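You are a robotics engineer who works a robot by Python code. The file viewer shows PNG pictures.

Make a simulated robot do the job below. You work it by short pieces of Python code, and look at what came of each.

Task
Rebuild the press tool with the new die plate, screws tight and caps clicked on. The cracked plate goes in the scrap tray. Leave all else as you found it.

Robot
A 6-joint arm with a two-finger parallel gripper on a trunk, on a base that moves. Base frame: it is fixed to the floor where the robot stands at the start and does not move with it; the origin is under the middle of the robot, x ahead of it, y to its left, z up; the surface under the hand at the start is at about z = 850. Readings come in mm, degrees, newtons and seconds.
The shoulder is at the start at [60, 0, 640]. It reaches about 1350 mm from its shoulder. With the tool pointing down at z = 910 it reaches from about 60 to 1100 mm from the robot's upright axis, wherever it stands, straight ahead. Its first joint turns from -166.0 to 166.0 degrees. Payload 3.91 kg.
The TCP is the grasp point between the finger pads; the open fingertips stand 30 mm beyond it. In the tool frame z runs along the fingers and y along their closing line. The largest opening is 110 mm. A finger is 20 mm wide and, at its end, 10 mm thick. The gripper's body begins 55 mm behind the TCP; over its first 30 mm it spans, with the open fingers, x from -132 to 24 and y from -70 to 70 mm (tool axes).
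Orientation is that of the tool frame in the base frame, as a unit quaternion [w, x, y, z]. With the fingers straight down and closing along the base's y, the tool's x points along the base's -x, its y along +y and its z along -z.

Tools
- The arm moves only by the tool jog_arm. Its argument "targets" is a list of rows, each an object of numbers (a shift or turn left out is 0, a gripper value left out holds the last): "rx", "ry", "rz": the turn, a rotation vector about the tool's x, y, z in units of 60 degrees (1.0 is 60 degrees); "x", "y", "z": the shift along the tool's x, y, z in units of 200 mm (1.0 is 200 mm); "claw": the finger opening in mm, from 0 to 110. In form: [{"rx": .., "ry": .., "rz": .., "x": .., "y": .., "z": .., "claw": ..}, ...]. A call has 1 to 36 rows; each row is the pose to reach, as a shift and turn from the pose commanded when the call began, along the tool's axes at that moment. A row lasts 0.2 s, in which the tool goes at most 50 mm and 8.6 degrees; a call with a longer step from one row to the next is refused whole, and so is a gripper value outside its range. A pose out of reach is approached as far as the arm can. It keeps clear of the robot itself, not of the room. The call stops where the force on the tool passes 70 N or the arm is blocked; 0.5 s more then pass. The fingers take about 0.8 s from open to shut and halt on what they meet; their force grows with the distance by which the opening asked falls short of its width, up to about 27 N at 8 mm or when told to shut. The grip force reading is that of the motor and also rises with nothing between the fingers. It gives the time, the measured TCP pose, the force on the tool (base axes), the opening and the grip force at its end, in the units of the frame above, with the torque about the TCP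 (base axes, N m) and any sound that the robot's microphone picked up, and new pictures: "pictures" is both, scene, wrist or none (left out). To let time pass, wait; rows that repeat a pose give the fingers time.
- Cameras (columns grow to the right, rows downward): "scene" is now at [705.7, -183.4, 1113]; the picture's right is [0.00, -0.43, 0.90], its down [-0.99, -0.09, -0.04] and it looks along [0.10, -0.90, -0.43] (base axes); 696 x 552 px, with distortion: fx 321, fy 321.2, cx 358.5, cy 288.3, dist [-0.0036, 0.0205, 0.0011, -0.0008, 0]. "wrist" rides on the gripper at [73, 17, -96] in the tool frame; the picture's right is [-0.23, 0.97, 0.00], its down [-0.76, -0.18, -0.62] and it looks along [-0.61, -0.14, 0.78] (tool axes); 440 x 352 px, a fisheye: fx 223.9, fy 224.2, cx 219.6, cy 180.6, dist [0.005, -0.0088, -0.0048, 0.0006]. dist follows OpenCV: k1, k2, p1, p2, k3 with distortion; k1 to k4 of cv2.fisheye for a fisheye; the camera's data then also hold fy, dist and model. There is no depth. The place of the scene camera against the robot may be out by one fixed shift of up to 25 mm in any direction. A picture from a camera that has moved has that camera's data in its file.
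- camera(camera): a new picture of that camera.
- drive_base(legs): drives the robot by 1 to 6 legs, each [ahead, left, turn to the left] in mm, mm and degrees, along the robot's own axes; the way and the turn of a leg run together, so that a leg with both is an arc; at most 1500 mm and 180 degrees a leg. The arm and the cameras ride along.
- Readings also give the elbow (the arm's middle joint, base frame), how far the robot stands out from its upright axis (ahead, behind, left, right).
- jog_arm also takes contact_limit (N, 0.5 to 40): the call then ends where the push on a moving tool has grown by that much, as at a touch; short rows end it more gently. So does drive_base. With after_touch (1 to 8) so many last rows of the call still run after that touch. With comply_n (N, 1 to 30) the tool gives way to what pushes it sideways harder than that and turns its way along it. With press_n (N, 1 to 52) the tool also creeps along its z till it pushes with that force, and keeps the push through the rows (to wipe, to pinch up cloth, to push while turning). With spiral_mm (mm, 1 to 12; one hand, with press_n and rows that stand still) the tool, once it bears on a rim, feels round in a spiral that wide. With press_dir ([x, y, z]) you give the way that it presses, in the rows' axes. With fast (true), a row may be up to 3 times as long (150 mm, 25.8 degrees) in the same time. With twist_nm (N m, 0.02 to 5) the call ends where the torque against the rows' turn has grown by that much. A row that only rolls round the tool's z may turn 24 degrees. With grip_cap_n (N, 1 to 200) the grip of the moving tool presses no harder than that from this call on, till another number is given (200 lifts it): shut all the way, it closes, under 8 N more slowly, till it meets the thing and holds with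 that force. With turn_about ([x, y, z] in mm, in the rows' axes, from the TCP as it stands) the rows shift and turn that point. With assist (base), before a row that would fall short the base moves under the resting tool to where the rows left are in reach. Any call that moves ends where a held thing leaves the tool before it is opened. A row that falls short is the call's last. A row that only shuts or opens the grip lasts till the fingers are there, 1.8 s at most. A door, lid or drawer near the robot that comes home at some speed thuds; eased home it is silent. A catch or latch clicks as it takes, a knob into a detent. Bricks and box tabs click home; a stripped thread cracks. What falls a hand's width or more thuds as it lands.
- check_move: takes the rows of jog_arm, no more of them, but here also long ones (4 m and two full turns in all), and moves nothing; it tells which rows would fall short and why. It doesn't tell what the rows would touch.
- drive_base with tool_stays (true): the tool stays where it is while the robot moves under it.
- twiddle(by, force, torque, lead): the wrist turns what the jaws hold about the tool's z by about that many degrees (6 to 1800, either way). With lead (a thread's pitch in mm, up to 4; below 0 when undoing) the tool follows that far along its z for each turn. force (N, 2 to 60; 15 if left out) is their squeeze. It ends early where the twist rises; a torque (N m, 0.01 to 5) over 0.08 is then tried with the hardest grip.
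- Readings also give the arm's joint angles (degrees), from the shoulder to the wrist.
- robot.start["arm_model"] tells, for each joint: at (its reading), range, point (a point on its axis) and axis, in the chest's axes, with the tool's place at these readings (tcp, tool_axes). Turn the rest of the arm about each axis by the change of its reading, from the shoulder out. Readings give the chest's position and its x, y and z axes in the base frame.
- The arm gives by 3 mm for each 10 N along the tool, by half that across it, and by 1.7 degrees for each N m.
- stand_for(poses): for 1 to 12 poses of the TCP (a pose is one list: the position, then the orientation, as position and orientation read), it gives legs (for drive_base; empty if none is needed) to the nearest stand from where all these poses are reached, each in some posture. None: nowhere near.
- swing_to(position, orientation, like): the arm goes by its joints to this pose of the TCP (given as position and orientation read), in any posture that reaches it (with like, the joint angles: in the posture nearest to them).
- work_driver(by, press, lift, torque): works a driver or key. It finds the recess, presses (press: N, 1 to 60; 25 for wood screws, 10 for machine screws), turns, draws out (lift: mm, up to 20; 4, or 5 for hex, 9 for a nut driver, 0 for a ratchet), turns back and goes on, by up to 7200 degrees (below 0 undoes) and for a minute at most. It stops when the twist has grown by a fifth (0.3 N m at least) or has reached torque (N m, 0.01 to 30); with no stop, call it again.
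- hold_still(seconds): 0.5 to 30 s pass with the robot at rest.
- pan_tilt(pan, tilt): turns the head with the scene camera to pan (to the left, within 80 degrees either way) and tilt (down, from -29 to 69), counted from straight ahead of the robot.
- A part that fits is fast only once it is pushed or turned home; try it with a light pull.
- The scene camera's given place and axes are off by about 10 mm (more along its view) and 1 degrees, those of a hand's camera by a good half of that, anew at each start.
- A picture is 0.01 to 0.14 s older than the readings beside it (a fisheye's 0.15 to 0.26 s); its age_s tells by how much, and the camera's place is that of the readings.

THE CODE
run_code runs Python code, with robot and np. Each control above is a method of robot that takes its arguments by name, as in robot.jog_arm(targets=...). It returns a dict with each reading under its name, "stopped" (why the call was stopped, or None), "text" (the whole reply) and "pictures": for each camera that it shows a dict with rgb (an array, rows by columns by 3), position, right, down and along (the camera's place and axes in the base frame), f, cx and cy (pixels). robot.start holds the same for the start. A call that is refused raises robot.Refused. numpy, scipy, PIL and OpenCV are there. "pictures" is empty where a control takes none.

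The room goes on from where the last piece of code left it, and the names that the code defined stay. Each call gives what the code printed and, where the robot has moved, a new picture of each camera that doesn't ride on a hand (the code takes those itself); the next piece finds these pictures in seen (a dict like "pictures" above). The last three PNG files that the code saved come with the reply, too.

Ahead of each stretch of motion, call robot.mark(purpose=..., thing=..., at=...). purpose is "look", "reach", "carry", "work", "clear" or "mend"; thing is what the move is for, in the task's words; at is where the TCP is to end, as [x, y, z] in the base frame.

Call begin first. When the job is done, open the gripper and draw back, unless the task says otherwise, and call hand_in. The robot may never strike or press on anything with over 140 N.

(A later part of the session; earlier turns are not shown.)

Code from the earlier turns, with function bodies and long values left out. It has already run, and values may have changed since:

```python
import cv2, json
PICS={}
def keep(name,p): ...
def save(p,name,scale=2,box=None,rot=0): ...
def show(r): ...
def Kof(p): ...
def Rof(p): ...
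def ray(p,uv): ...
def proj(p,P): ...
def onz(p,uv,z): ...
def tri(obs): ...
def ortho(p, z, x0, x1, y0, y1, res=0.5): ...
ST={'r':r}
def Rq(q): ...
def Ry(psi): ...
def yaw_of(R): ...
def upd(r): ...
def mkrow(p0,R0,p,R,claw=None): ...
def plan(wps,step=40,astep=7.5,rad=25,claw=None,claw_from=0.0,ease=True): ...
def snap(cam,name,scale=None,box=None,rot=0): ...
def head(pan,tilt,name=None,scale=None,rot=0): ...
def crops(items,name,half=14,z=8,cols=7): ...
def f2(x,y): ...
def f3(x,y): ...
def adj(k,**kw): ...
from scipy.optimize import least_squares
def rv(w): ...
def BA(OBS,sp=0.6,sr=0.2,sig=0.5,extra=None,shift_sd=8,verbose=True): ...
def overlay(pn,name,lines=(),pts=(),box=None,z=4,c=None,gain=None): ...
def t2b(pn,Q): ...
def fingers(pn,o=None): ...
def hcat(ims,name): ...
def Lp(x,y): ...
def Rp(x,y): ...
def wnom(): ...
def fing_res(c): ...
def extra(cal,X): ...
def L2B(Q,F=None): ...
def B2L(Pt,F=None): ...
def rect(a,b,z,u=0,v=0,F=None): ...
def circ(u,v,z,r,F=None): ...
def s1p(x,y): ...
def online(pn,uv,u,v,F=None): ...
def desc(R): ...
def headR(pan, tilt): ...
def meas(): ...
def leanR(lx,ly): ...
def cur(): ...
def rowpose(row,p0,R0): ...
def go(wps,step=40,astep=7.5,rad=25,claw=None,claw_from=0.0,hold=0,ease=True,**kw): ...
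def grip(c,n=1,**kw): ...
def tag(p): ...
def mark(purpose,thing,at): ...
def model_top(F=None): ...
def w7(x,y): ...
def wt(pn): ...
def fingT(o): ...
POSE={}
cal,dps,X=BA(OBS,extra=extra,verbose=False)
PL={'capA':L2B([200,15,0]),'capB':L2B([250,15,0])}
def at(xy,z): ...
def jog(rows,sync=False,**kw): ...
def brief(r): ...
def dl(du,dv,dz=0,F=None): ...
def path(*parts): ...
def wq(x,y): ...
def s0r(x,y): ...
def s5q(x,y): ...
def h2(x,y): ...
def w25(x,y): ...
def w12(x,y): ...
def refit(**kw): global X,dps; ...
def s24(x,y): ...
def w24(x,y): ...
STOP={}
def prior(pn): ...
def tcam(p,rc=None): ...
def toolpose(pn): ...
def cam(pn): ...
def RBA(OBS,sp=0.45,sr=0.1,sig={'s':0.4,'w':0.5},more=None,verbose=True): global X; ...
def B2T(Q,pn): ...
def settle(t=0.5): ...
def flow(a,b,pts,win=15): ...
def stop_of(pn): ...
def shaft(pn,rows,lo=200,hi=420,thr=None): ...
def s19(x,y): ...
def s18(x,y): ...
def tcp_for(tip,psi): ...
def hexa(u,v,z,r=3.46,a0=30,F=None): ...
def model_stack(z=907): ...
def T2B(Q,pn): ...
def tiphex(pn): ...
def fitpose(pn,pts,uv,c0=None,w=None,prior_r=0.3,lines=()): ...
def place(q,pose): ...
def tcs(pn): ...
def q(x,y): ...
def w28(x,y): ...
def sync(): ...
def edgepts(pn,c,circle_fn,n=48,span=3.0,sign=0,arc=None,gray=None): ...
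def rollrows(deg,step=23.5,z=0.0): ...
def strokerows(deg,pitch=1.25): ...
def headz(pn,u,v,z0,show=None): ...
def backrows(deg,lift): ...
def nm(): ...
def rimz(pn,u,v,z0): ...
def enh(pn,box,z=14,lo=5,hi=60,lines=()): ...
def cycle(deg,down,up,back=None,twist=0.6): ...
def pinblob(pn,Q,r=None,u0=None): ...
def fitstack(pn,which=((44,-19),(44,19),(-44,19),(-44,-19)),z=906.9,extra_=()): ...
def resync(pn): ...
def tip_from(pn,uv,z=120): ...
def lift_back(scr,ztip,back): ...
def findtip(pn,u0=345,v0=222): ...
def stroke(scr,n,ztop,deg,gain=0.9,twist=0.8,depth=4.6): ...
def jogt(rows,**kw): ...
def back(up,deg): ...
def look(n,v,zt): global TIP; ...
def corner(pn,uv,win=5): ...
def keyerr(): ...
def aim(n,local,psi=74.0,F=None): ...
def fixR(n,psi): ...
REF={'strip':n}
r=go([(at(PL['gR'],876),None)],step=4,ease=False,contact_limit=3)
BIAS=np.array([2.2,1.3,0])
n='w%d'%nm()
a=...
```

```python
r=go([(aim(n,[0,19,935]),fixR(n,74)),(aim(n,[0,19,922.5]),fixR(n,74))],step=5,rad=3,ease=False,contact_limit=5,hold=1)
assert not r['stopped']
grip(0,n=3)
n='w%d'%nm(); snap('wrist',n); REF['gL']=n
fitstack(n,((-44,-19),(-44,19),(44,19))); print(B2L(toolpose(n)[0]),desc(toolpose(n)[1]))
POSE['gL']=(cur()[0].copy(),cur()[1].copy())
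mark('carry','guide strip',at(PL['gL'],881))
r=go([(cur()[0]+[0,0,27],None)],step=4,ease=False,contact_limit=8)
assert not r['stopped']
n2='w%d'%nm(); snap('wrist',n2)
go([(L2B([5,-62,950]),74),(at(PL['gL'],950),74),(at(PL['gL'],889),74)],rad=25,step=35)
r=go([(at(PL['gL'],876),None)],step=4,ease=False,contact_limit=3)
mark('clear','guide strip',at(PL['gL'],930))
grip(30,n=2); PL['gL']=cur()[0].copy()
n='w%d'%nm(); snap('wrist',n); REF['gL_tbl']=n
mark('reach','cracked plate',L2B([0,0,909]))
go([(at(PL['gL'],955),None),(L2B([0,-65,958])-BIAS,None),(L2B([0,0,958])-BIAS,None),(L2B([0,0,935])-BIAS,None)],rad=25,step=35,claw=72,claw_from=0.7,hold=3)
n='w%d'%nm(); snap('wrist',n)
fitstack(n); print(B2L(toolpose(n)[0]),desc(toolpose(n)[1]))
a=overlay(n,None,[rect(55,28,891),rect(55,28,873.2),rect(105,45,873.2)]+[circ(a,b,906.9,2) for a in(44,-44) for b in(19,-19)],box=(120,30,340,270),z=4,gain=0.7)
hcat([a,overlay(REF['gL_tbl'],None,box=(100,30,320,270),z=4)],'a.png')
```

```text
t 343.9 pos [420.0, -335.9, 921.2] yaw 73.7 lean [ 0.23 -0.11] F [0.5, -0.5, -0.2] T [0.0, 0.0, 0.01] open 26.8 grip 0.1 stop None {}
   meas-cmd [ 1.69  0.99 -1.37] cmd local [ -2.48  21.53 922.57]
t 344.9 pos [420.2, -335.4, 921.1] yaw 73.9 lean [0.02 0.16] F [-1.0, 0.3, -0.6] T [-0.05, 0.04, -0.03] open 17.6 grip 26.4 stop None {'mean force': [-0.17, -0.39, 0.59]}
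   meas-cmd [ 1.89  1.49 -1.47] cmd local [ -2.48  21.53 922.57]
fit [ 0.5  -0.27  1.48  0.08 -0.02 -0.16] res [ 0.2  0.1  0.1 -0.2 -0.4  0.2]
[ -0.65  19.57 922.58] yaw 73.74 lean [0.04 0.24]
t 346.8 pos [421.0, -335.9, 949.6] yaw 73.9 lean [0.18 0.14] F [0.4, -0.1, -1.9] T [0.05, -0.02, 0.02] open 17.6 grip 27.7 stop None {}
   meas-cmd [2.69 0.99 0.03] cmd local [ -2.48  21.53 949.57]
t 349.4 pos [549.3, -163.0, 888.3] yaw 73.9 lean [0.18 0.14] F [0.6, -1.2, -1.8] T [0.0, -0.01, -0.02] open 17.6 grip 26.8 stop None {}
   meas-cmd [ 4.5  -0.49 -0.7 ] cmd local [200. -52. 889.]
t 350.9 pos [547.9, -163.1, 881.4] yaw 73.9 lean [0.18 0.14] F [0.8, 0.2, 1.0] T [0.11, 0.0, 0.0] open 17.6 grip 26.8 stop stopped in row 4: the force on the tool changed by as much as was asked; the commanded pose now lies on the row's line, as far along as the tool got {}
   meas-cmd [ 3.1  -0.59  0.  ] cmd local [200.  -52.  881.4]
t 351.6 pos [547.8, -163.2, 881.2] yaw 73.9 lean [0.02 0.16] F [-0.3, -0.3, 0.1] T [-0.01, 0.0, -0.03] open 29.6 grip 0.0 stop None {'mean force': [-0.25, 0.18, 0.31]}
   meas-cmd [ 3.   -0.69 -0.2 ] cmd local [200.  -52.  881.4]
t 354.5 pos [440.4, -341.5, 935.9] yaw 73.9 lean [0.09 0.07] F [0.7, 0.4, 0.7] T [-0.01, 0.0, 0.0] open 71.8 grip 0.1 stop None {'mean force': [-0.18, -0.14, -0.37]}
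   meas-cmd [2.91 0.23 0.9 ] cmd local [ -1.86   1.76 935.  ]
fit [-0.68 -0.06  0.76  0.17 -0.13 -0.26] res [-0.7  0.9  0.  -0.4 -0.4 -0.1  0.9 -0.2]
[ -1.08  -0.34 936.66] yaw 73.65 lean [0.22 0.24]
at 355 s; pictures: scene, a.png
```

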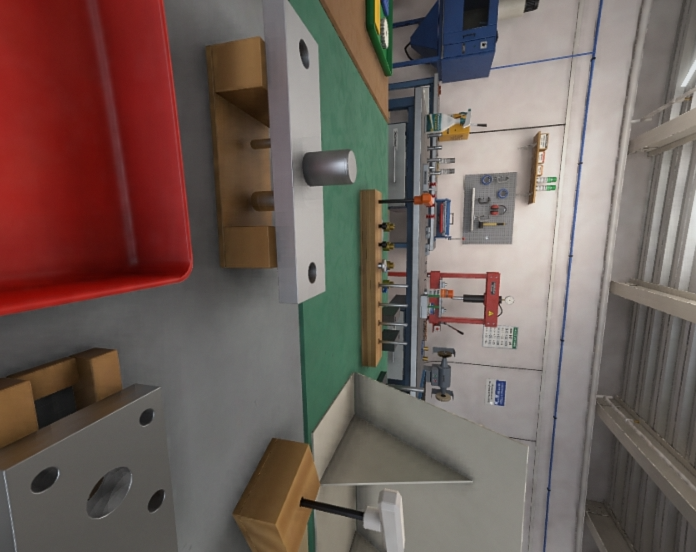

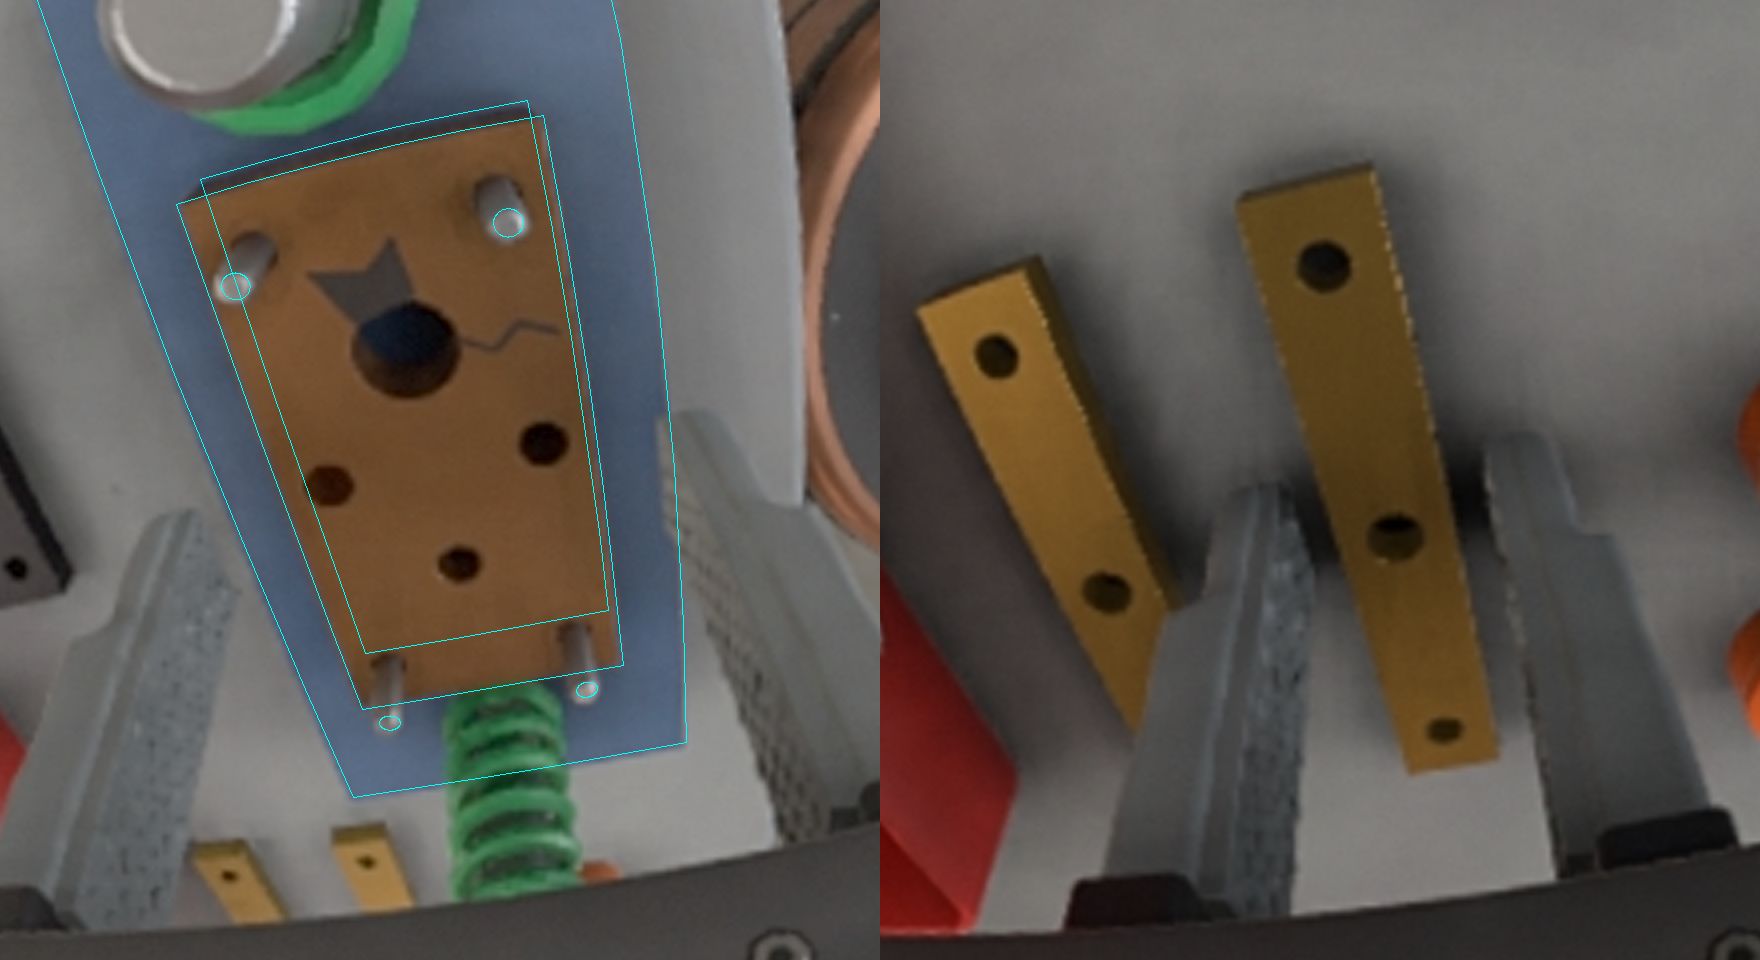

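```python
for a,b in [((222,312),(440,490)),((682,302),(268,570)),((730,770),(87,305)),((427,980),(245,170))]:
    P_,e=tri([(cam('s5'),np.array(f2(*a))),(cam('w4'),np.array(f3(*b)))]); print(B2L(P_),e)
r=go([(aim(n,[0,0,922]),fixR(n,73.8)),(aim(n,[0,0,908.5]),fixR(n,73.8))],step=5,rad=3,ease=False,contact_limit=5,hold=1)
assert not r['stopped']
grip(0,n=3)
n='w%d'%nm(); snap('wrist',n); REF['die']=n
fitstack(n); print(B2L(toolpose(n)[0]),desc(toolpose(n)[1]))
POSE['die']=(cur()[0].copy(),cur()[1].copy())
mark('carry','cracked plate',cur()[0]+[0,0,50])
r=go([(cur()[0]+[0,0,46],None)],step=5,ease=False,contact_limit=22,hold=2)
n2='w%d'%nm(); snap('wrist',n2)
hcat([overlay(n_,None,box=(130,30,320,270),z=4.2,gain=0.7) for n_ in(n,n2)],'a.png')
```

```text
[ 248.89 -154.47  864.46] [array([3.6, 2.6]), array([0.9, 0.4])]
[ 250.92 -287.19  879.21] [array([-2. , -0.6]), array([-0.7,  0.2])]
[  57.48 -281.95  886.24] [array([-2.2, -0.3]), array([-1. ,  0.6])]
[  57.73 -148.85  888.14] [array([-1. , -0.1]), array([-0.4,  0.1])]
t 356.2 pos [440.7, -339.1, 908.2] yaw 73.7 lean [-0.28 -0.21] F [0.5, -0.2, -0.6] T [0.01, 0.02, 0.02] open 71.8 grip 0.0 stop None {}
   meas-cmd [3.24 1.5  1.36] cmd local [ -0.78   2.1  906.84]
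t 357.1 pos [441.1, -339.1, 908.0] yaw 73.9 lean [-0.37 -0.28] F [-5.0, 2.1, 1.4] T [0.01, -0.07, 0.31] open 56.1 grip 27.0 stop None {'mean force': [-1.18, 0.52, 0.82]}
   meas-cmd [3.64 1.5  1.16] cmd local [ -0.78   2.1  906.84]
fit [-0.24 -0.94  0.3   0.45 -0.13 -0.61] res [-0.4  0.6 -0.7  0.6 -0.4 -0.6  1.2 -0.1]
[  0.7   -1.02 908.3 ] yaw 73.29 lean [-0.24  0.17]
t 359.7 pos [441.2, -340.3, 952.6] yaw 73.9 lean [-0.21 -0.3 ] F [0.2, -0.4, -6.7] T [-0.03, -0.05, -0.02] open 56.1 grip 26.8 stop None {'mean force': [0.04, 0.31, -6.91]}
   meas-cmd [ 3.74  0.3  -0.24] cmd local [ -0.78   2.1  952.84]
at 360 s; pictures: scene, a.png
```

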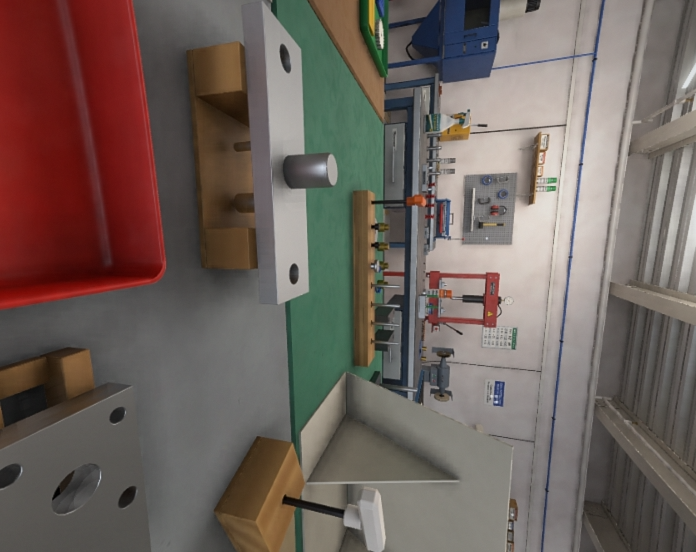

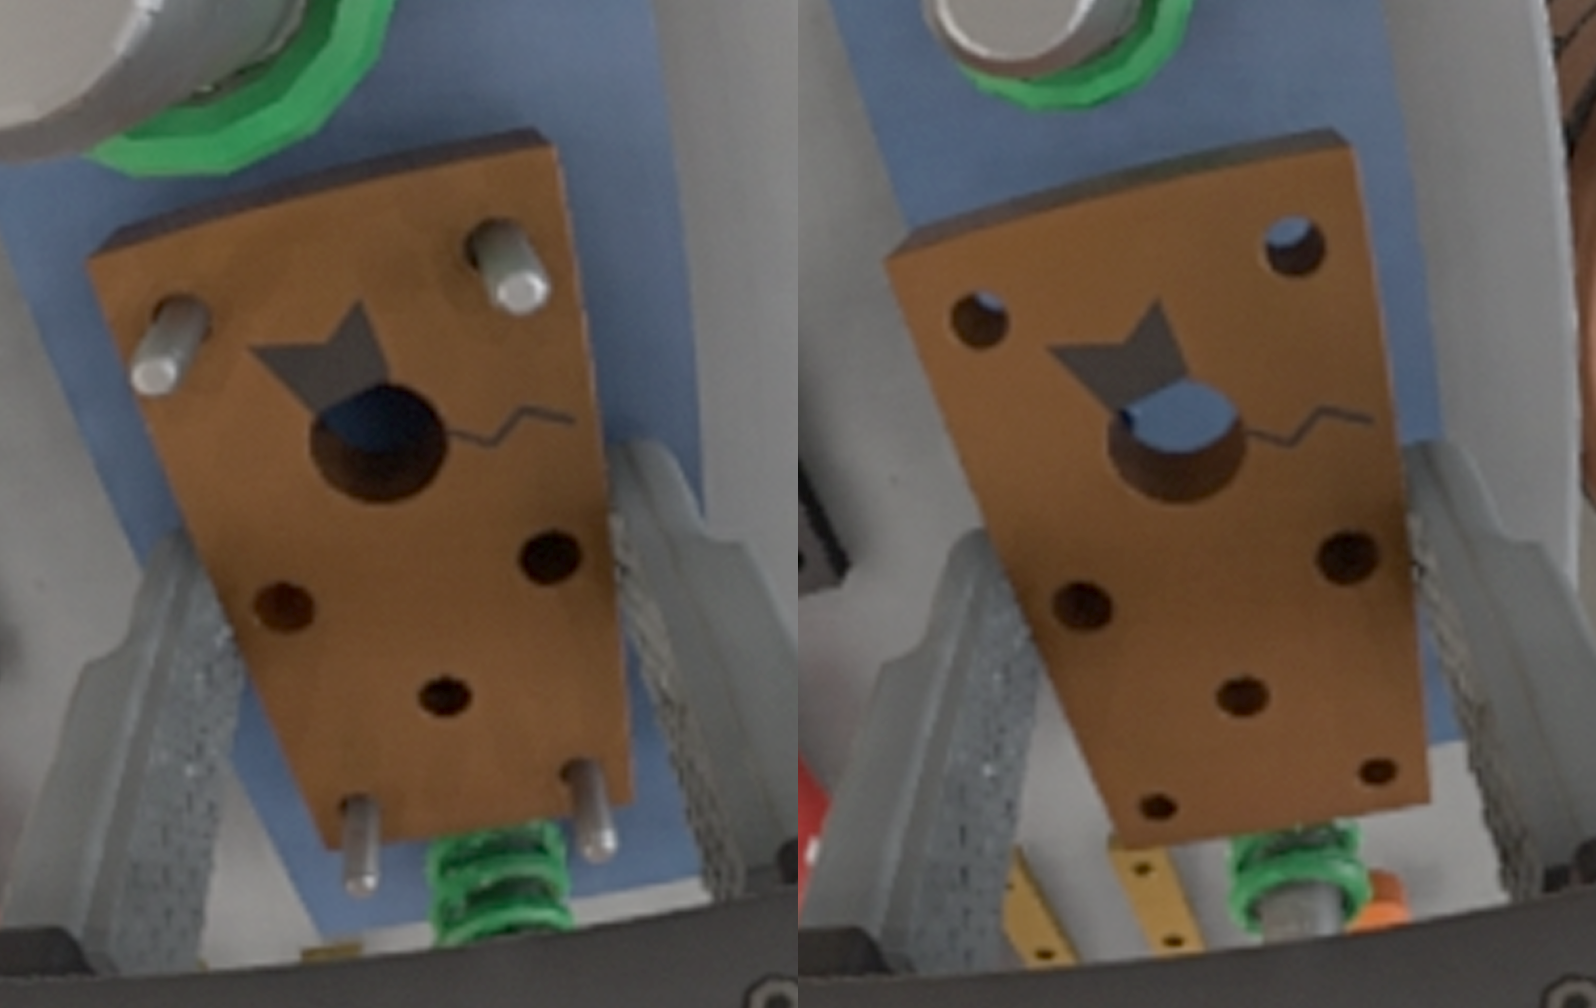

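```python
PL['scrap']=L2B([146,-216,0])
mark('carry','cracked plate',at(PL['scrap'],888))
go([(L2B([0,-80,960]),74),(at(PL['scrap'],960),74),(at(PL['scrap'],898),74)],rad=35,step=35)
r=go([(at(PL['scrap'],880),None)],step=4,ease=False,contact_limit=5)
mark('clear','cracked plate',at(PL['scrap'],950))
jog([dict(z=1/200),dict(z=1/200,claw=74)])
n='w%d'%nm(); snap('wrist',n,2.5)
hs=np.array([X[k] for k in('nH1','nH2','nH3','nH4')]); dd=(hs[0]+hs[1]-hs[2]-hs[3])
NEW={'c':hs.mean(0)[:2],'psi':np.degrees(np.arctan2(dd[1],dd[0]))-180}; print(NEW,hs[:,2],[B2L(X[k],NEW) for k in('nH1','nH2','nH3','nH4','nBig','nSm','nS1','nS2')])
print(ST['r']['joint angles'])
```

```text
t 362.5 pos [690.2, -260.3, 896.7] yaw 73.8 lean [-0.05 -0.32] F [-1.0, 0.3, -6.8] T [-0.03, 0.04, -0.01] open 56.1 grip 27.1 stop None {}
   meas-cmd [ 2.63 -0.67 -1.3 ] cmd local [ 146. -216.  898.]
t 364.1 pos [691.3, -258.0, 885.8] yaw 73.8 lean [-0.21 -0.3 ] F [-0.1, 0.4, -6.7] T [0.02, 0.0, 0.02] open 56.1 grip 26.8 stop stopped in row 5: the force on the tool changed by as much as was asked; the commanded pose now lies on the row's line, as far along as the tool got {}
   meas-cmd [3.73 1.63 0.  ] cmd local [ 146.  -216.   885.8]
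t 365.1 pos [690.9, -260.0, 884.2] yaw 73.8 lean [-0.21 -0.3 ] F [0.8, -0.7, 0.5] T [-0.04, 0.0, -0.01] open 73.7 grip 0.1 stop None {}
   meas-cmd [ 3.33 -0.37 -0.6 ] cmd local [ 146.  -216.   884.8]
{'c': array([ 655.9 , -457.33]), 'psi': np.float64(-105.88063193868734)} [878.64 878.73 878.77 878.62] [array([-43.79, -18.97, 878.64]), array([-44.07,  18.97, 878.73]), array([ 43.85, -18.99, 878.77]), array([ 44.01,  18.99, 878.62]), array([-22.24,  -0.17, 878.55]), array([ 21.95,  -0.03, 878.72]), array([  0.05, -18.98, 878.68]), array([ -0.36,  18.77, 879.  ])]
[22.3, 9.4, 0.0, 98.4, -0.2, 71.9, -96.1]
at 365 s; pictures: scene, w82.png
```

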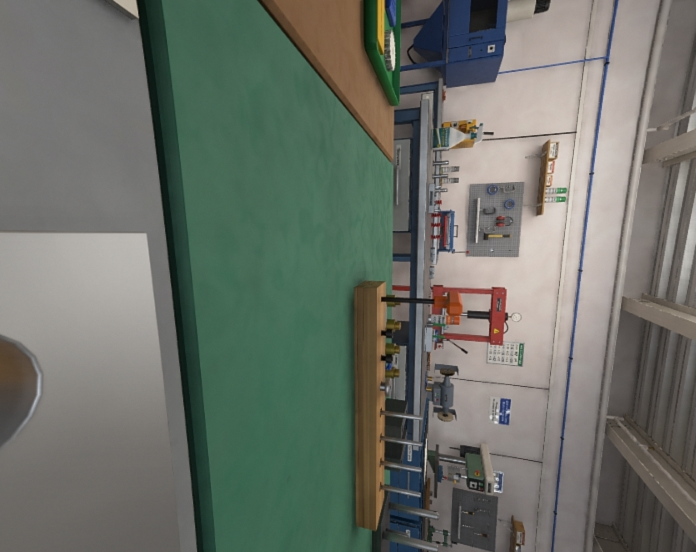

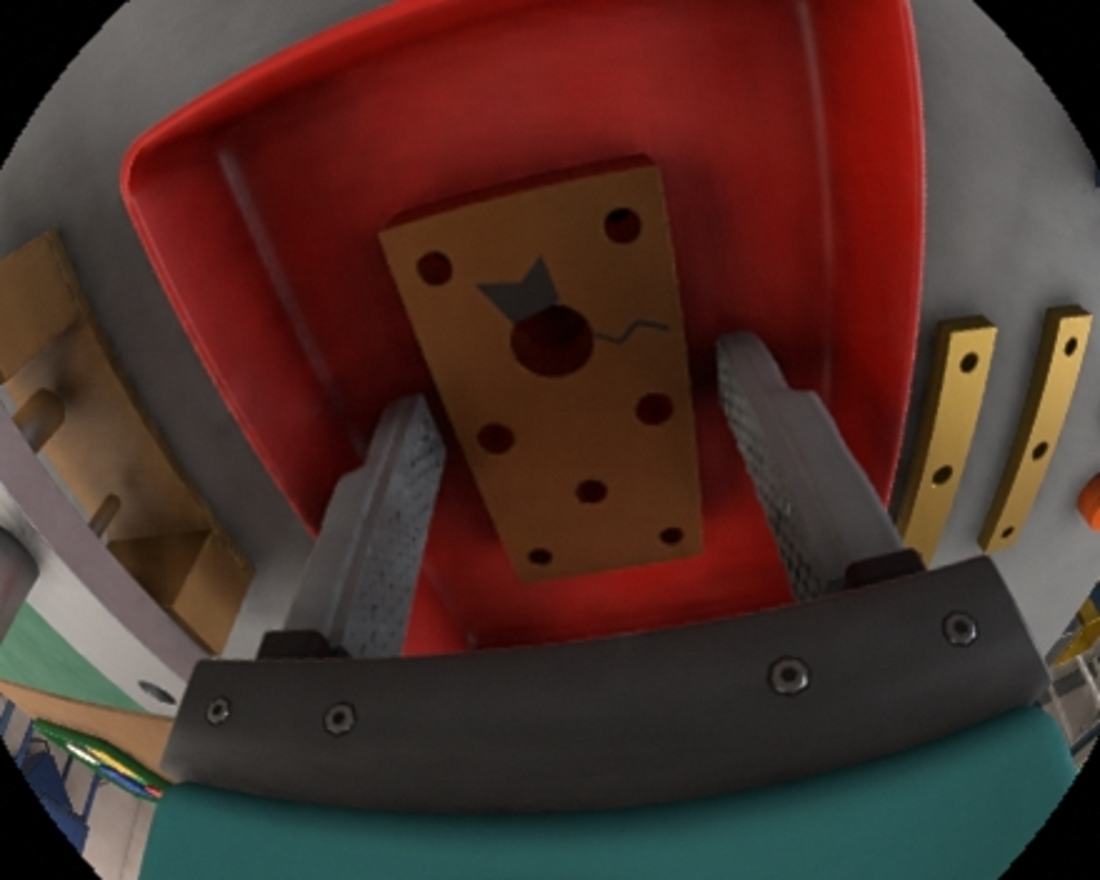

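```python
NEW['psi']=float(NEW['psi']); BIAS=np.array([2.8,0.5,-0.3])
mark('reach','new die plate',L2B([0,0,896],NEW))
mid=(at(PL['scrap'],975)+L2B([0,0,975],NEW))/2
go([(at(PL['scrap'],965),66),(mid,-16),(L2B([0,0,965],NEW)-BIAS,-95),(L2B([0,0,922],NEW)-BIAS,NEW['psi'])],rad=30,astep=8.2,step=30,hold=3)
n='w%d'%nm(); snap('wrist',n)
def holefit(pn,c,centre_fn,rad,guess=None,n=36,span=2.5):
    """pixel of a round hole's middle, from the edge of its mouth (light outside, darker inside)"""
    off=np.zeros(2)
    g=cv2.GaussianBlur(cv2.cvtColor(PICS[pn]['rgb'],cv2.COLOR_RGB2GRAY).astype(np.float32),(0,0),0.5)
    ts=np.linspace(0,2*np.pi,n,endpoint=False); uv=proj(c,centre_fn(rad*np.cos(ts),rad*np.sin(ts))); u0=proj(c,centre_fn(np.zeros(1),np.zeros(1)))[0]
    tn=np.roll(uv,-1,0)-np.roll(uv,1,0); nr=np.c_[tn[:,1],-tn[:,0]]; nr/=np.linalg.norm(nr,axis=1)[:,None]
    if ((uv-u0)*nr).sum()<0: nr=-nr
    def score(o,k=0.0):
        a=(uv+o+(0.8+k)*nr).astype(np.float32);b=(uv+o-(0.8-k)*nr).astype(np.float32)
        d=(cv2.remap(g,a[:,:1],a[:,1:],cv2.INTER_CUBIC)-cv2.remap(g,b[:,:1],b[:,1:],cv2.INTER_CUBIC)).ravel()
        return np.mean(np.sign(d)*np.sqrt(np.abs(d)))
    best=np.zeros(3)
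    for st,rg in((0.5,span+2),(0.1,0.5)):
        gr=np.arange(-rg,rg+1e-6,st); ks=[0] if st>0.2 else [-0.4,0,0.4]
        cand=[(score(best[:2]+[a,b],k),best[0]+a,best[1]+b,k) for a in gr for b in gr for k in ks]; m=max(cand); best=np.array(m[1:])
    return u0+best[:2],m[0]
HOLES=[(-44,-19,3.5),(-44,19,3.5),(44,-19,3.5),(44,19,3.5),(0,-19,4.4),(0,19,4.4),(-22,0,8.8),(22,0,4.0)]
def fitplate(pn,F,z,holes=HOLES):
    STOP.pop(stop_of(pn),None); c=cam(pn); pts=[];uv=[]
    for a,b,r_ in holes:
        u,sc=holefit(pn,c,lambda x,y:L2B(np.c_[a+x,b+y,np.full(len(x),z)],F),r_); pts.append(L2B([a,b,z],F)); uv.append(u)
    return fitpose(pn,pts,uv,prior_r=0.2)
fitplate(n,NEW,878.7); print(B2L(toolpose(n)[0],NEW),desc(toolpose(n)[1]))
overlay(n,'a.png',[rect(55,28,878.7,F=NEW)]+[circ(a,b,878.7,r_,NEW) for a,b,r_ in HOLES],box=(120,30,340,270),z=4.5,gain=0.9)
```

```text
t 370.7 pos [653.6, -457.9, 923.8] yaw -106.1 lean [0.18 0.14] F [-0.2, 0.4, -1.3] T [-0.02, 0.0, 0.03] open 73.7 grip 0.1 stop None {'mean force': [0.04, -0.08, 0.07]}
   meas-cmd [ 0.5  -0.07  1.5 ] cmd local [ -54.02 -237.5   922.3 ]
fit [ 1.11  0.86  0.37 -0.03 -0.    0.02] res [ 0.1  0.  -0.1 -0.1  0.1  0.  -0.1  0.  -0.  -0.2 -0.1  0.1 -0.1  0.   0.1  0.2]
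[  0.05  -1.22 924.17] yaw -106.08 lean [0.19 0.11]
at 371 s; pictures: scene, a.png
```

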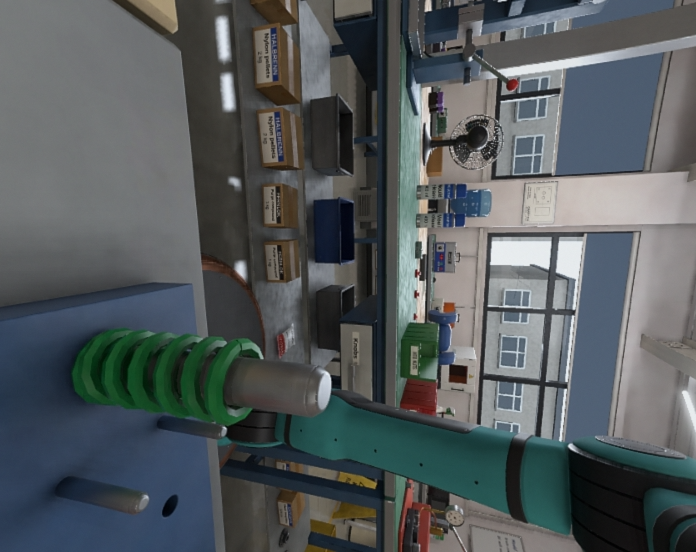

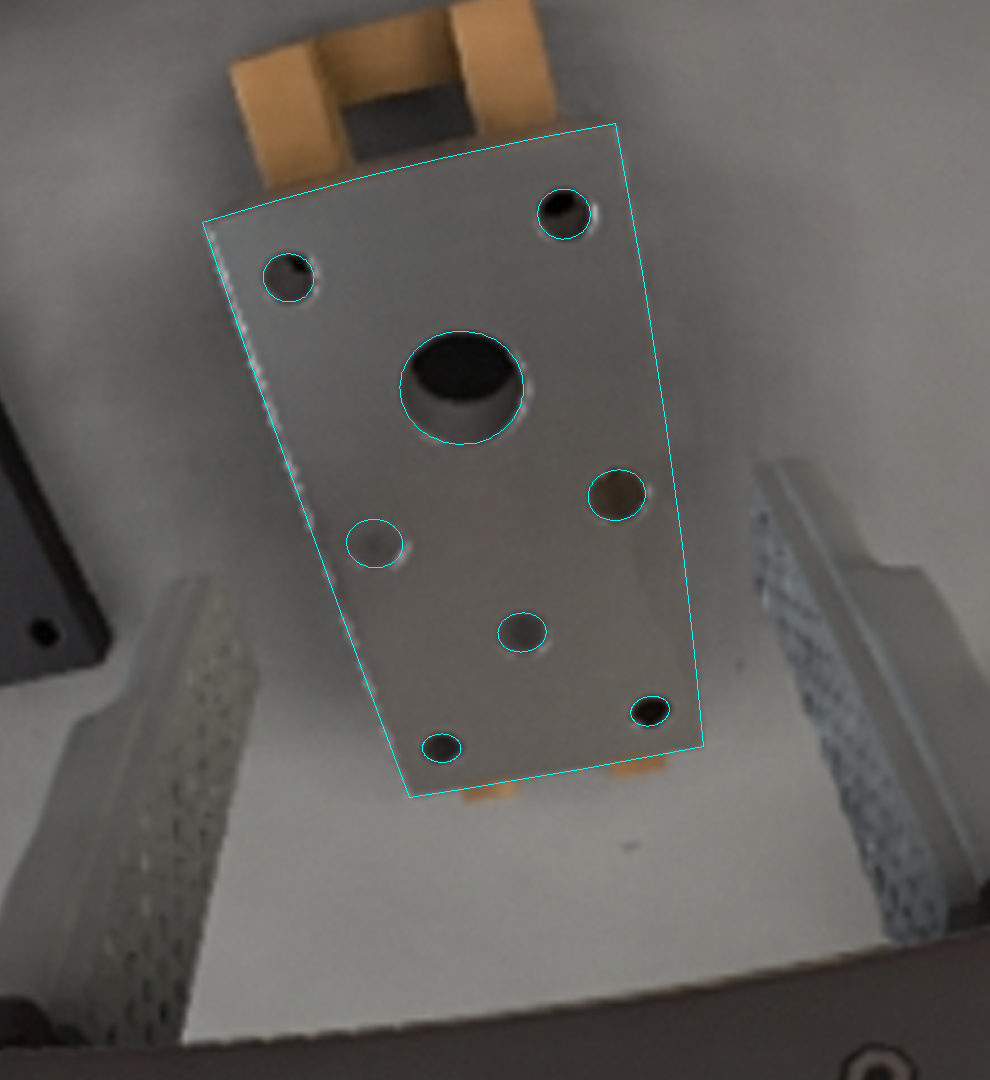

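```python
r=go([(aim(n,[0,0,896.3],F=NEW),fixR(n,NEW['psi']))],step=10,hold=1)
grip(0,n=3)
mark('carry','new die plate',L2B([0,0,908]))
r=go([(cur()[0]+[0,0,25],None)],step=10,hold=3)
n='w%d'%nm(); snap('wrist',n)
def inhand(pn,holes,z0,guess=(0,0,0),edges=None):
    """pose of a held flat part in the tool frame: part u -> -x, v -> y, top at z0"""
    c=tcam(pn)
    def mk(x):
        R=rv([x[4],x[5],x[3]]); return lambda u,v,w=0:np.c_[-np.atleast_1d(u),np.atleast_1d(v),np.zeros(len(np.atleast_1d(u)))+w]@R.T+[x[0],x[1],x[2]]
    x=np.array([guess[0],guess[1],z0,guess[2],0,0.])
    for it in range(2):
        f0=mk(x); res=[holefit(pn,c,lambda dx,dy:f0(a+dx,b+dy),r_) for a,b,r_ in holes]; uv=np.array([q_[0] for q_ in res]); H=np.array(holes)
        so=least_squares(lambda x:np.r_[(proj(c,mk(x)(H[:,0],H[:,1]))-uv).ravel()/0.25,x[4:]/0.3,(x[2]-z0)/1.5],x,loss='soft_l1'); x=so.x
    print('in hand',x.round(2),'res',(so.fun[:2*len(holes)]*.25).round(1)); return x,mk(x)
xN,fN=inhand(n,HOLES,17.5)
t_=np.linspace(0,2*np.pi,25)
overlay(n,'a.png',[fN(a+r_*np.cos(t_),b+r_*np.sin(t_)) for a,b,r_ in HOLES]+[fN(np.array([55,55,-55,-55,55]),np.array([28,-28,-28,28,28]))],box=(120,30,340,270),z=4.5,gain=0.9,c=tcam(n))
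```

```text
t 372.1 pos [655.9, -457.9, 895.1] yaw -105.9 lean [ 0.02 -0.41] F [0.2, 0.0, 0.4] T [-0.02, 0.03, -0.04] open 73.7 grip 0.0 stop None {}
   meas-cmd [1.62 0.21 0.67] cmd local [ -53.97 -238.72  894.43]
t 373.0 pos [655.9, -457.9, 895.2] yaw -105.9 lean [-0.14 -0.39] F [-0.6, 1.6, 0.2] T [0.0, -0.03, 0.01] open 56.0 grip 27.1 stop None {'mean force': [-0.66, 0.38, 0.15]}
   meas-cmd [1.62 0.21 0.77] cmd local [ -53.97 -238.72  894.43]
t 374.5 pos [656.4, -457.6, 918.8] yaw -106.1 lean [-0.11 -0.23] F [-0.3, -0.9, -6.8] T [0.02, 0.01, 0.03] open 56.0 grip 27.4 stop None {'mean force': [0.65, 0.06, -6.73]}
   meas-cmd [ 2.12  0.51 -0.63] cmd local [ -53.97 -238.72  919.43]
in hand [-0.29 -0.41 16.79 -0.11 -0.04  0.25] res [ 0.3 -0.  -0.1 -0.   0.   0.1 -0.1  0.1 -0.3 -0.1  0.2 -0.4 -0.1  0.3  0.   0.1]
at 375 s; pictures: scene, a.png
```

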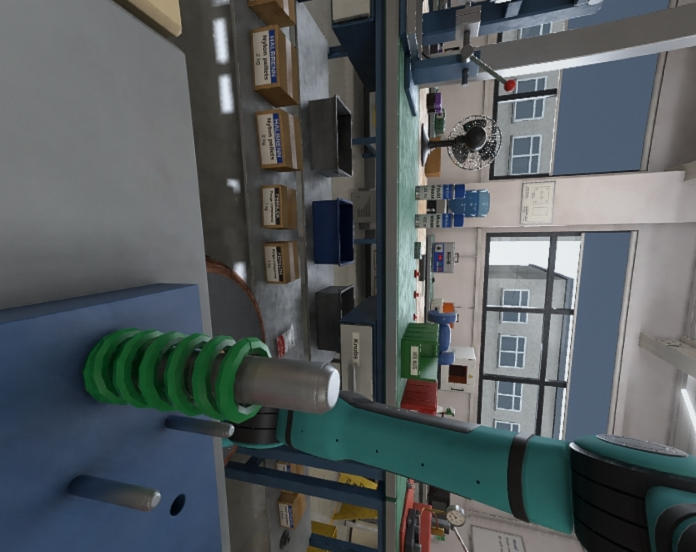

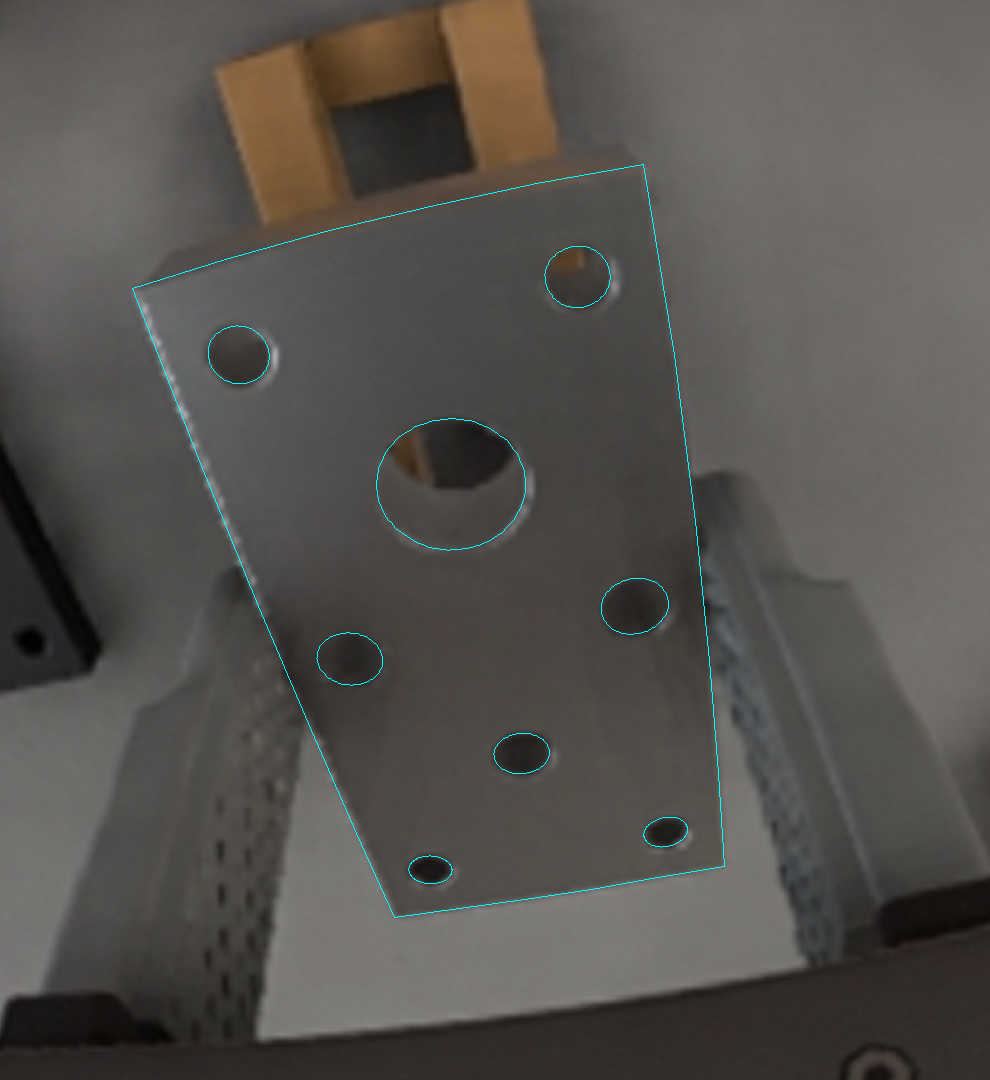

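```python
def samp(g,uv): uv=np.array(uv,np.float32); return cv2.remap(g,uv[...,0].reshape(-1,1).copy(),uv[...,1].reshape(-1,1).copy(),cv2.INTER_CUBIC,borderValue=0).reshape(uv.shape[:-1])
def base_edges(pn,c,span=5):
    """pixels on the blue base's outline: (side, pixel)"""
    rgb=PICS[pn]['rgb'].astype(np.float32); bl=cv2.GaussianBlur((rgb[...,2]-rgb[...,0])/(rgb.sum(2)/3+10),(0,0),0.6); gr=cv2.GaussianBlur((rgb[...,1]-rgb[...,2])/(rgb.sum(2)/3+10),(0,0),0.6)
    lum=cv2.GaussianBlur(rgb[...,0],(0,0),0.5); H,W=bl.shape; out=[]
    for side,(ax,sg) in enumerate([(0,1),(0,-1),(1,1),(1,-1)]):
        ts=np.arange(-42,43,2.5) if ax==0 else np.arange(-102,103,2.5)
        Q=np.c_[np.full(len(ts),105.*sg),ts,np.full(len(ts),873.2)] if ax==0 else np.c_[ts,np.full(len(ts),45.*sg),np.full(len(ts),873.2)]
        e=np.zeros(3); e[ax]=sg; tv=np.zeros(3); tv[1-ax]=1
        uv=proj(c,L2B(Q)); tn=proj(c,L2B(Q+tv))-uv; nr=np.c_[tn[:,1],-tn[:,0]]; nr/=np.linalg.norm(nr,axis=1)[:,None]; nr*=np.sign(((proj(c,L2B(Q+e))-uv)*nr).sum(1))[:,None]
        s_=np.arange(-span-3,span+3.01,0.1)
        for u,nn in zip(uv,nr):
            if not(5<u[0]<W-5 and 4<u[1]<H-5): continue
            Pp=u+s_[:,None]*nn; b=samp(bl,Pp); L=samp(lum,Pp)
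            d=b[:-30]-b[30:]; k=np.argmax(d[15:-15])+30
            if b[k-25]<0.2 or abs(b[k+25])>0.1 or samp(gr,Pp[k+25:k+26])[0]>0.08: continue
            if L[k+25]<L[k-25]*1.25: continue
            dl_=L[k-15+6:k+15+6]-L[k-15-6:k+15-6]; kk=k-15+np.argmax(dl_); out.append((side,Pp[kk]))
    return out
def pillar_edges(pn,c,uc=-80,r=6.0,span=4):
    g=cv2.GaussianBlur(cv2.cvtColor(PICS[pn]['rgb'],cv2.COLOR_RGB2GRAY).astype(np.float32),(0,0),0.5); return g
def base_res(c,ed,B):
    sides=np.array([s_ for s_,_ in ed]); Q=B2L(onz(c,[u for _,u in ed],B[4]))
    return np.where(sides==0,Q[:,0]-B[0],np.where(sides==1,Q[:,0]-B[1],np.where(sides==2,Q[:,1]-B[2],Q[:,1]-B[3]))),sides
names=[n_ for n_ in PICS if n_[0]=='w' and stop_of(n_) in STOP and stop_of(n_)>60]; print(names,REF)
BB=np.array([105,-105,45,-45,873.2])
for n_ in names[:-1]:
    ed=base_edges(n_,cam(n_))
    if not ed: continue
    r_,sd=base_res(cam(n_),ed,BB); print(n_,round(toolpose(n_)[0][2]),[(int((sd==k).sum()),round(float(np.median(r_[sd==k])),2),round(float(np.std(r_[sd==k])),2)) for k in range(4) if (sd==k).any()])
```

```text
['w64', 'w65', 'w71', 'w72', 'w75', 'w76', 'w79', 'w80', 'w83'] {'strip': 'w66', 'strip_tbl': 'w70', 'gR': 'w72', 'gR_tbl': 'w74', 'gL': 'w76', 'gL_tbl': 'w78', 'die': 'w80'}
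w64 954 [(20, 0.08, 0.36), (8, -0.0, 0.08), (75, 0.0, 0.26), (82, -0.21, 0.15)]
w65 929 [(21, 0.16, 0.34), (5, 0.43, 0.06), (70, -0.14, 0.8), (79, -0.0, 0.18)]
w71 944 [(14, 0.9, 0.36), (73, -0.65, 0.34), (82, -0.69, 0.87)]
w72 921 [(18, 0.5, 0.34), (71, -0.35, 0.23), (59, -0.38, 1.33)]
w75 942 [(8, 0.4, 0.31), (12, 0.16, 0.53), (32, -0.4, 0.18), (45, -0.58, 0.15)]
w76 923 [(4, 0.76, 0.63), (11, 0.29, 0.45), (34, -0.3, 0.15), (51, -0.41, 0.16)]
w79 937 [(20, 1.32, 0.39), (9, 0.15, 0.09), (69, -0.6, 1.03), (82, -0.84, 0.33)]
w80 908 [(18, 3.25, 0.54), (30, -0.03, 0.21), (55, -1.16, 1.59)]
at 375 s; pictures: none, as the robot has not moved
```

```python
BB=np.array([105.1,-104.8,44.93,-45.1,873.2])
def fitbase(pn,verbose=True):
    STOP.pop(stop_of(pn),None); p0,R0=prior(pn); tc=tcam(pn); x=np.zeros(6)
    for it in range(2):
        ed=base_edges(pn,place(tc,(p0+x[:3],rv(x[3:])@R0)),span=5 if it==0 else 2.5)
        def f(x):
            r_,sd=base_res(place(tc,(p0+x[:3],rv(x[3:])@R0)),ed,BB)
            return np.r_[r_/np.where(sd==0,0.8,0.4),x[:2]/3,(x[2]-0.5)/0.8,x[3:5]/0.08,x[5]/0.15]
        so=least_squares(f,x,loss='soft_l1'); x=so.x
    STOP[stop_of(pn)]=(p0+x[:3],rv(x[3:])@R0); r_,sd=base_res(cam(pn),ed,BB)
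    if verbose: print(pn,'fit',x.round(2),[(k,int((sd==k).sum()),round(float(np.median(r_[sd==k])),2)) for k in range(4) if (sd==k).any()],'tcp',B2L(toolpose(pn)[0]),desc(toolpose(pn)[1]))
for n_ in ['w64','w65']: print(B2L(toolpose(n_)[0])); fitbase(n_)
for n_ in ['w66','w67','w72','w73','w76','w80','w81']: fitbase(n_)
xD,fD=inhand('w81',HOLES,17.5)
print('old plate when seated',B2L(T2B(fD(np.array([-44,44,0]),np.array([0,0,0])),'w80')))
def part_err(pn,f):
    Q=B2L(T2B(f(np.array([-44.,44]),np.zeros(2)),pn)); d=Q[1]-Q[0]; return Q.mean(0),np.degrees(np.arctan2(d[1],d[0]))
def tcp_for_part(x,local,psi=74.0): return L2B(local)-Ry(psi)@np.array(x[:3])
BIAS=np.array([2.8,0.5,-0.3])
tg=tcp_for_part(xN,[0,0,907+16+5])-BIAS; print(tg)
go([(at(cur()[0],975),-98),(L2B([-30,-165,975]),-20),(L2B([0,-85,970]),66),(L2B([0,-50,962]),74),(at(tg,958),74),(tg,74)],rad=20,astep=8.2,step=25,hold=3)
n='w%d'%nm(); snap('wrist',n); fitbase(n); xN,fN=inhand(n,HOLES,16.8); print(part_err(n,fN))
def showfit(n,f,holes,name='a.png',outline=(55,28),box=(100,0,350,270)):
    L=[T2B(f(a+r_*np.cos(t_),b+r_*np.sin(t_)),n) for a,b,r_ in holes]+[rect(105,45,873.2),circ(-80,0,964,6),circ(80,0,964,6)]
    return overlay(n,name,L,pts=[L2B([a,b,906.9]) for a in(44,-44) for b in(19,-19)],box=box,z=4.2,gain=0.8)
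showfit(n,fN,HOLES)
```

```text
[  2.05  -1.49 954.49]
w64 fit [ 0.13  0.1  -0.11  0.01 -0.02  0.09] [(0, 20, -0.1), (1, 8, 0.08), (2, 75, 0.06), (3, 82, 0.01)] tcp [  2.33  -1.45 954.29] yaw 73.83 lean [-0.16 -0.13]
[ -0.04   0.33 928.74]
w65 fit [-0.31  0.68 -0.41 -0.06 -0.   -0.03] [(0, 21, -0.06), (1, 5, -0.03), (2, 69, 0.06), (3, 79, 0.02)] tcp [ -0.     0.42 928.99] yaw 73.87 lean [ 0.32 -0.11]
w66 fit [ 0.79  0.41  0.19  0.03 -0.01  0.  ] [(0, 20, -0.01), (1, 6, 0.03), (2, 37, 0.01), (3, 69, -0.01)] tcp [ -0.05  -0.02 930.59] yaw 73.90 lean [ 0.24 -0.09]
w67 fit [-1.02  0.4  -0.68 -0.   -0.    0.14] [(0, 4, 0.11), (1, 9, 0.04), (2, 41, 0.0), (3, 23, 0.0)] tcp [ -0.19  -0.67 946.32] yaw 73.88 lean [0.09 0.06]
w72 fit [-0.16  0.1   0.06  0.02 -0.01 -0.12] [(0, 18, -0.01), (2, 71, 0.05), (3, 55, -0.02)] tcp [ -0.22 -18.32 921.26] yaw 74.35 lean [-0.19 -0.28]
w73 fit [ 0.89  0.13 -1.02  0.01 -0.   -0.11] [(0, 9, -0.13), (1, 2, 0.05), (2, 76, 0.01), (3, 55, -0.02)] tcp [ -0.1  -17.92 946.98] yaw 74.36 lean [-0.2  -0.29]
w76 fit [ 0.26 -0.22  1.28 -0.   -0.01 -0.12] [(0, 4, 0.09), (1, 10, 0.02), (2, 33, -0.01), (3, 51, -0.0)] tcp [ -0.67  19.82 922.38] yaw 73.78 lean [0.03 0.16]
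w80 fit [-0.63 -0.42 -1.08  0.01 -0.02 -0.04] [(0, 17, 0.08), (2, 27, -0.03), (3, 52, 0.0)] tcp [  1.09  -0.5  906.92] yaw 73.86 lean [-0.35 -0.26]
w81 fit [-0.99 -0.16 -1.2   0.02  0.   -0.04] [(0, 2, -0.34), (1, 10, 0.0), (2, 39, 0.06), (3, 22, -0.04)] tcp [  0.11  -0.51 951.4 ] yaw 73.86 lean [-0.21 -0.27]
in hand [ 0.49 -0.24 17.5  -0.04  0.04  0.01] res [ 0.4 -0.1 -0.2 -0.4 -0.  -0.2 -0.1 -0.   0.   0.3  0.2  0.1 -0.3  1.1  0.1 -0. ]
old plate when seated [[-43.51  -0.58 889.69]
 [ 44.49  -0.74 889.15]
 [  0.49  -0.66 889.42]]
[ 436.42 -341.1   945.09]
t 381.2 pos [438.1, -341.1, 945.4] yaw 73.7 lean [-0.05 -0.32] F [0.7, 0.1, -6.1] T [-0.01, -0.02, 0.0] open 56.0 grip 26.8 stop None {'mean force': [-0.01, -0.25, -7.12]}
   meas-cmd [ 1.68 -0.    0.31] cmd local [ -1.54   2.96 945.09]
w85 fit [ 0.45  1.01  0.73  0.04 -0.   -0.14] [(0, 2, -0.92), (1, 10, 0.02), (2, 40, 0.03), (3, 23, -0.05)] tcp [  0.01   1.19 946.13] yaw 73.60 lean [-0.05 -0.28]
in hand [-0.33 -0.3  16.86 -0.07 -0.07  0.25] res [ 0.1 -0.2 -0.2  0.  -0.2  0.1  0.  -0.1  0.1 -0.   0.  -0.1  0.   0.2  0.   0.2]
(array([  0.26,   0.88, 929.27]), np.float64(-0.3328951933585296))
at 381 s; pictures: scene, a.png
```

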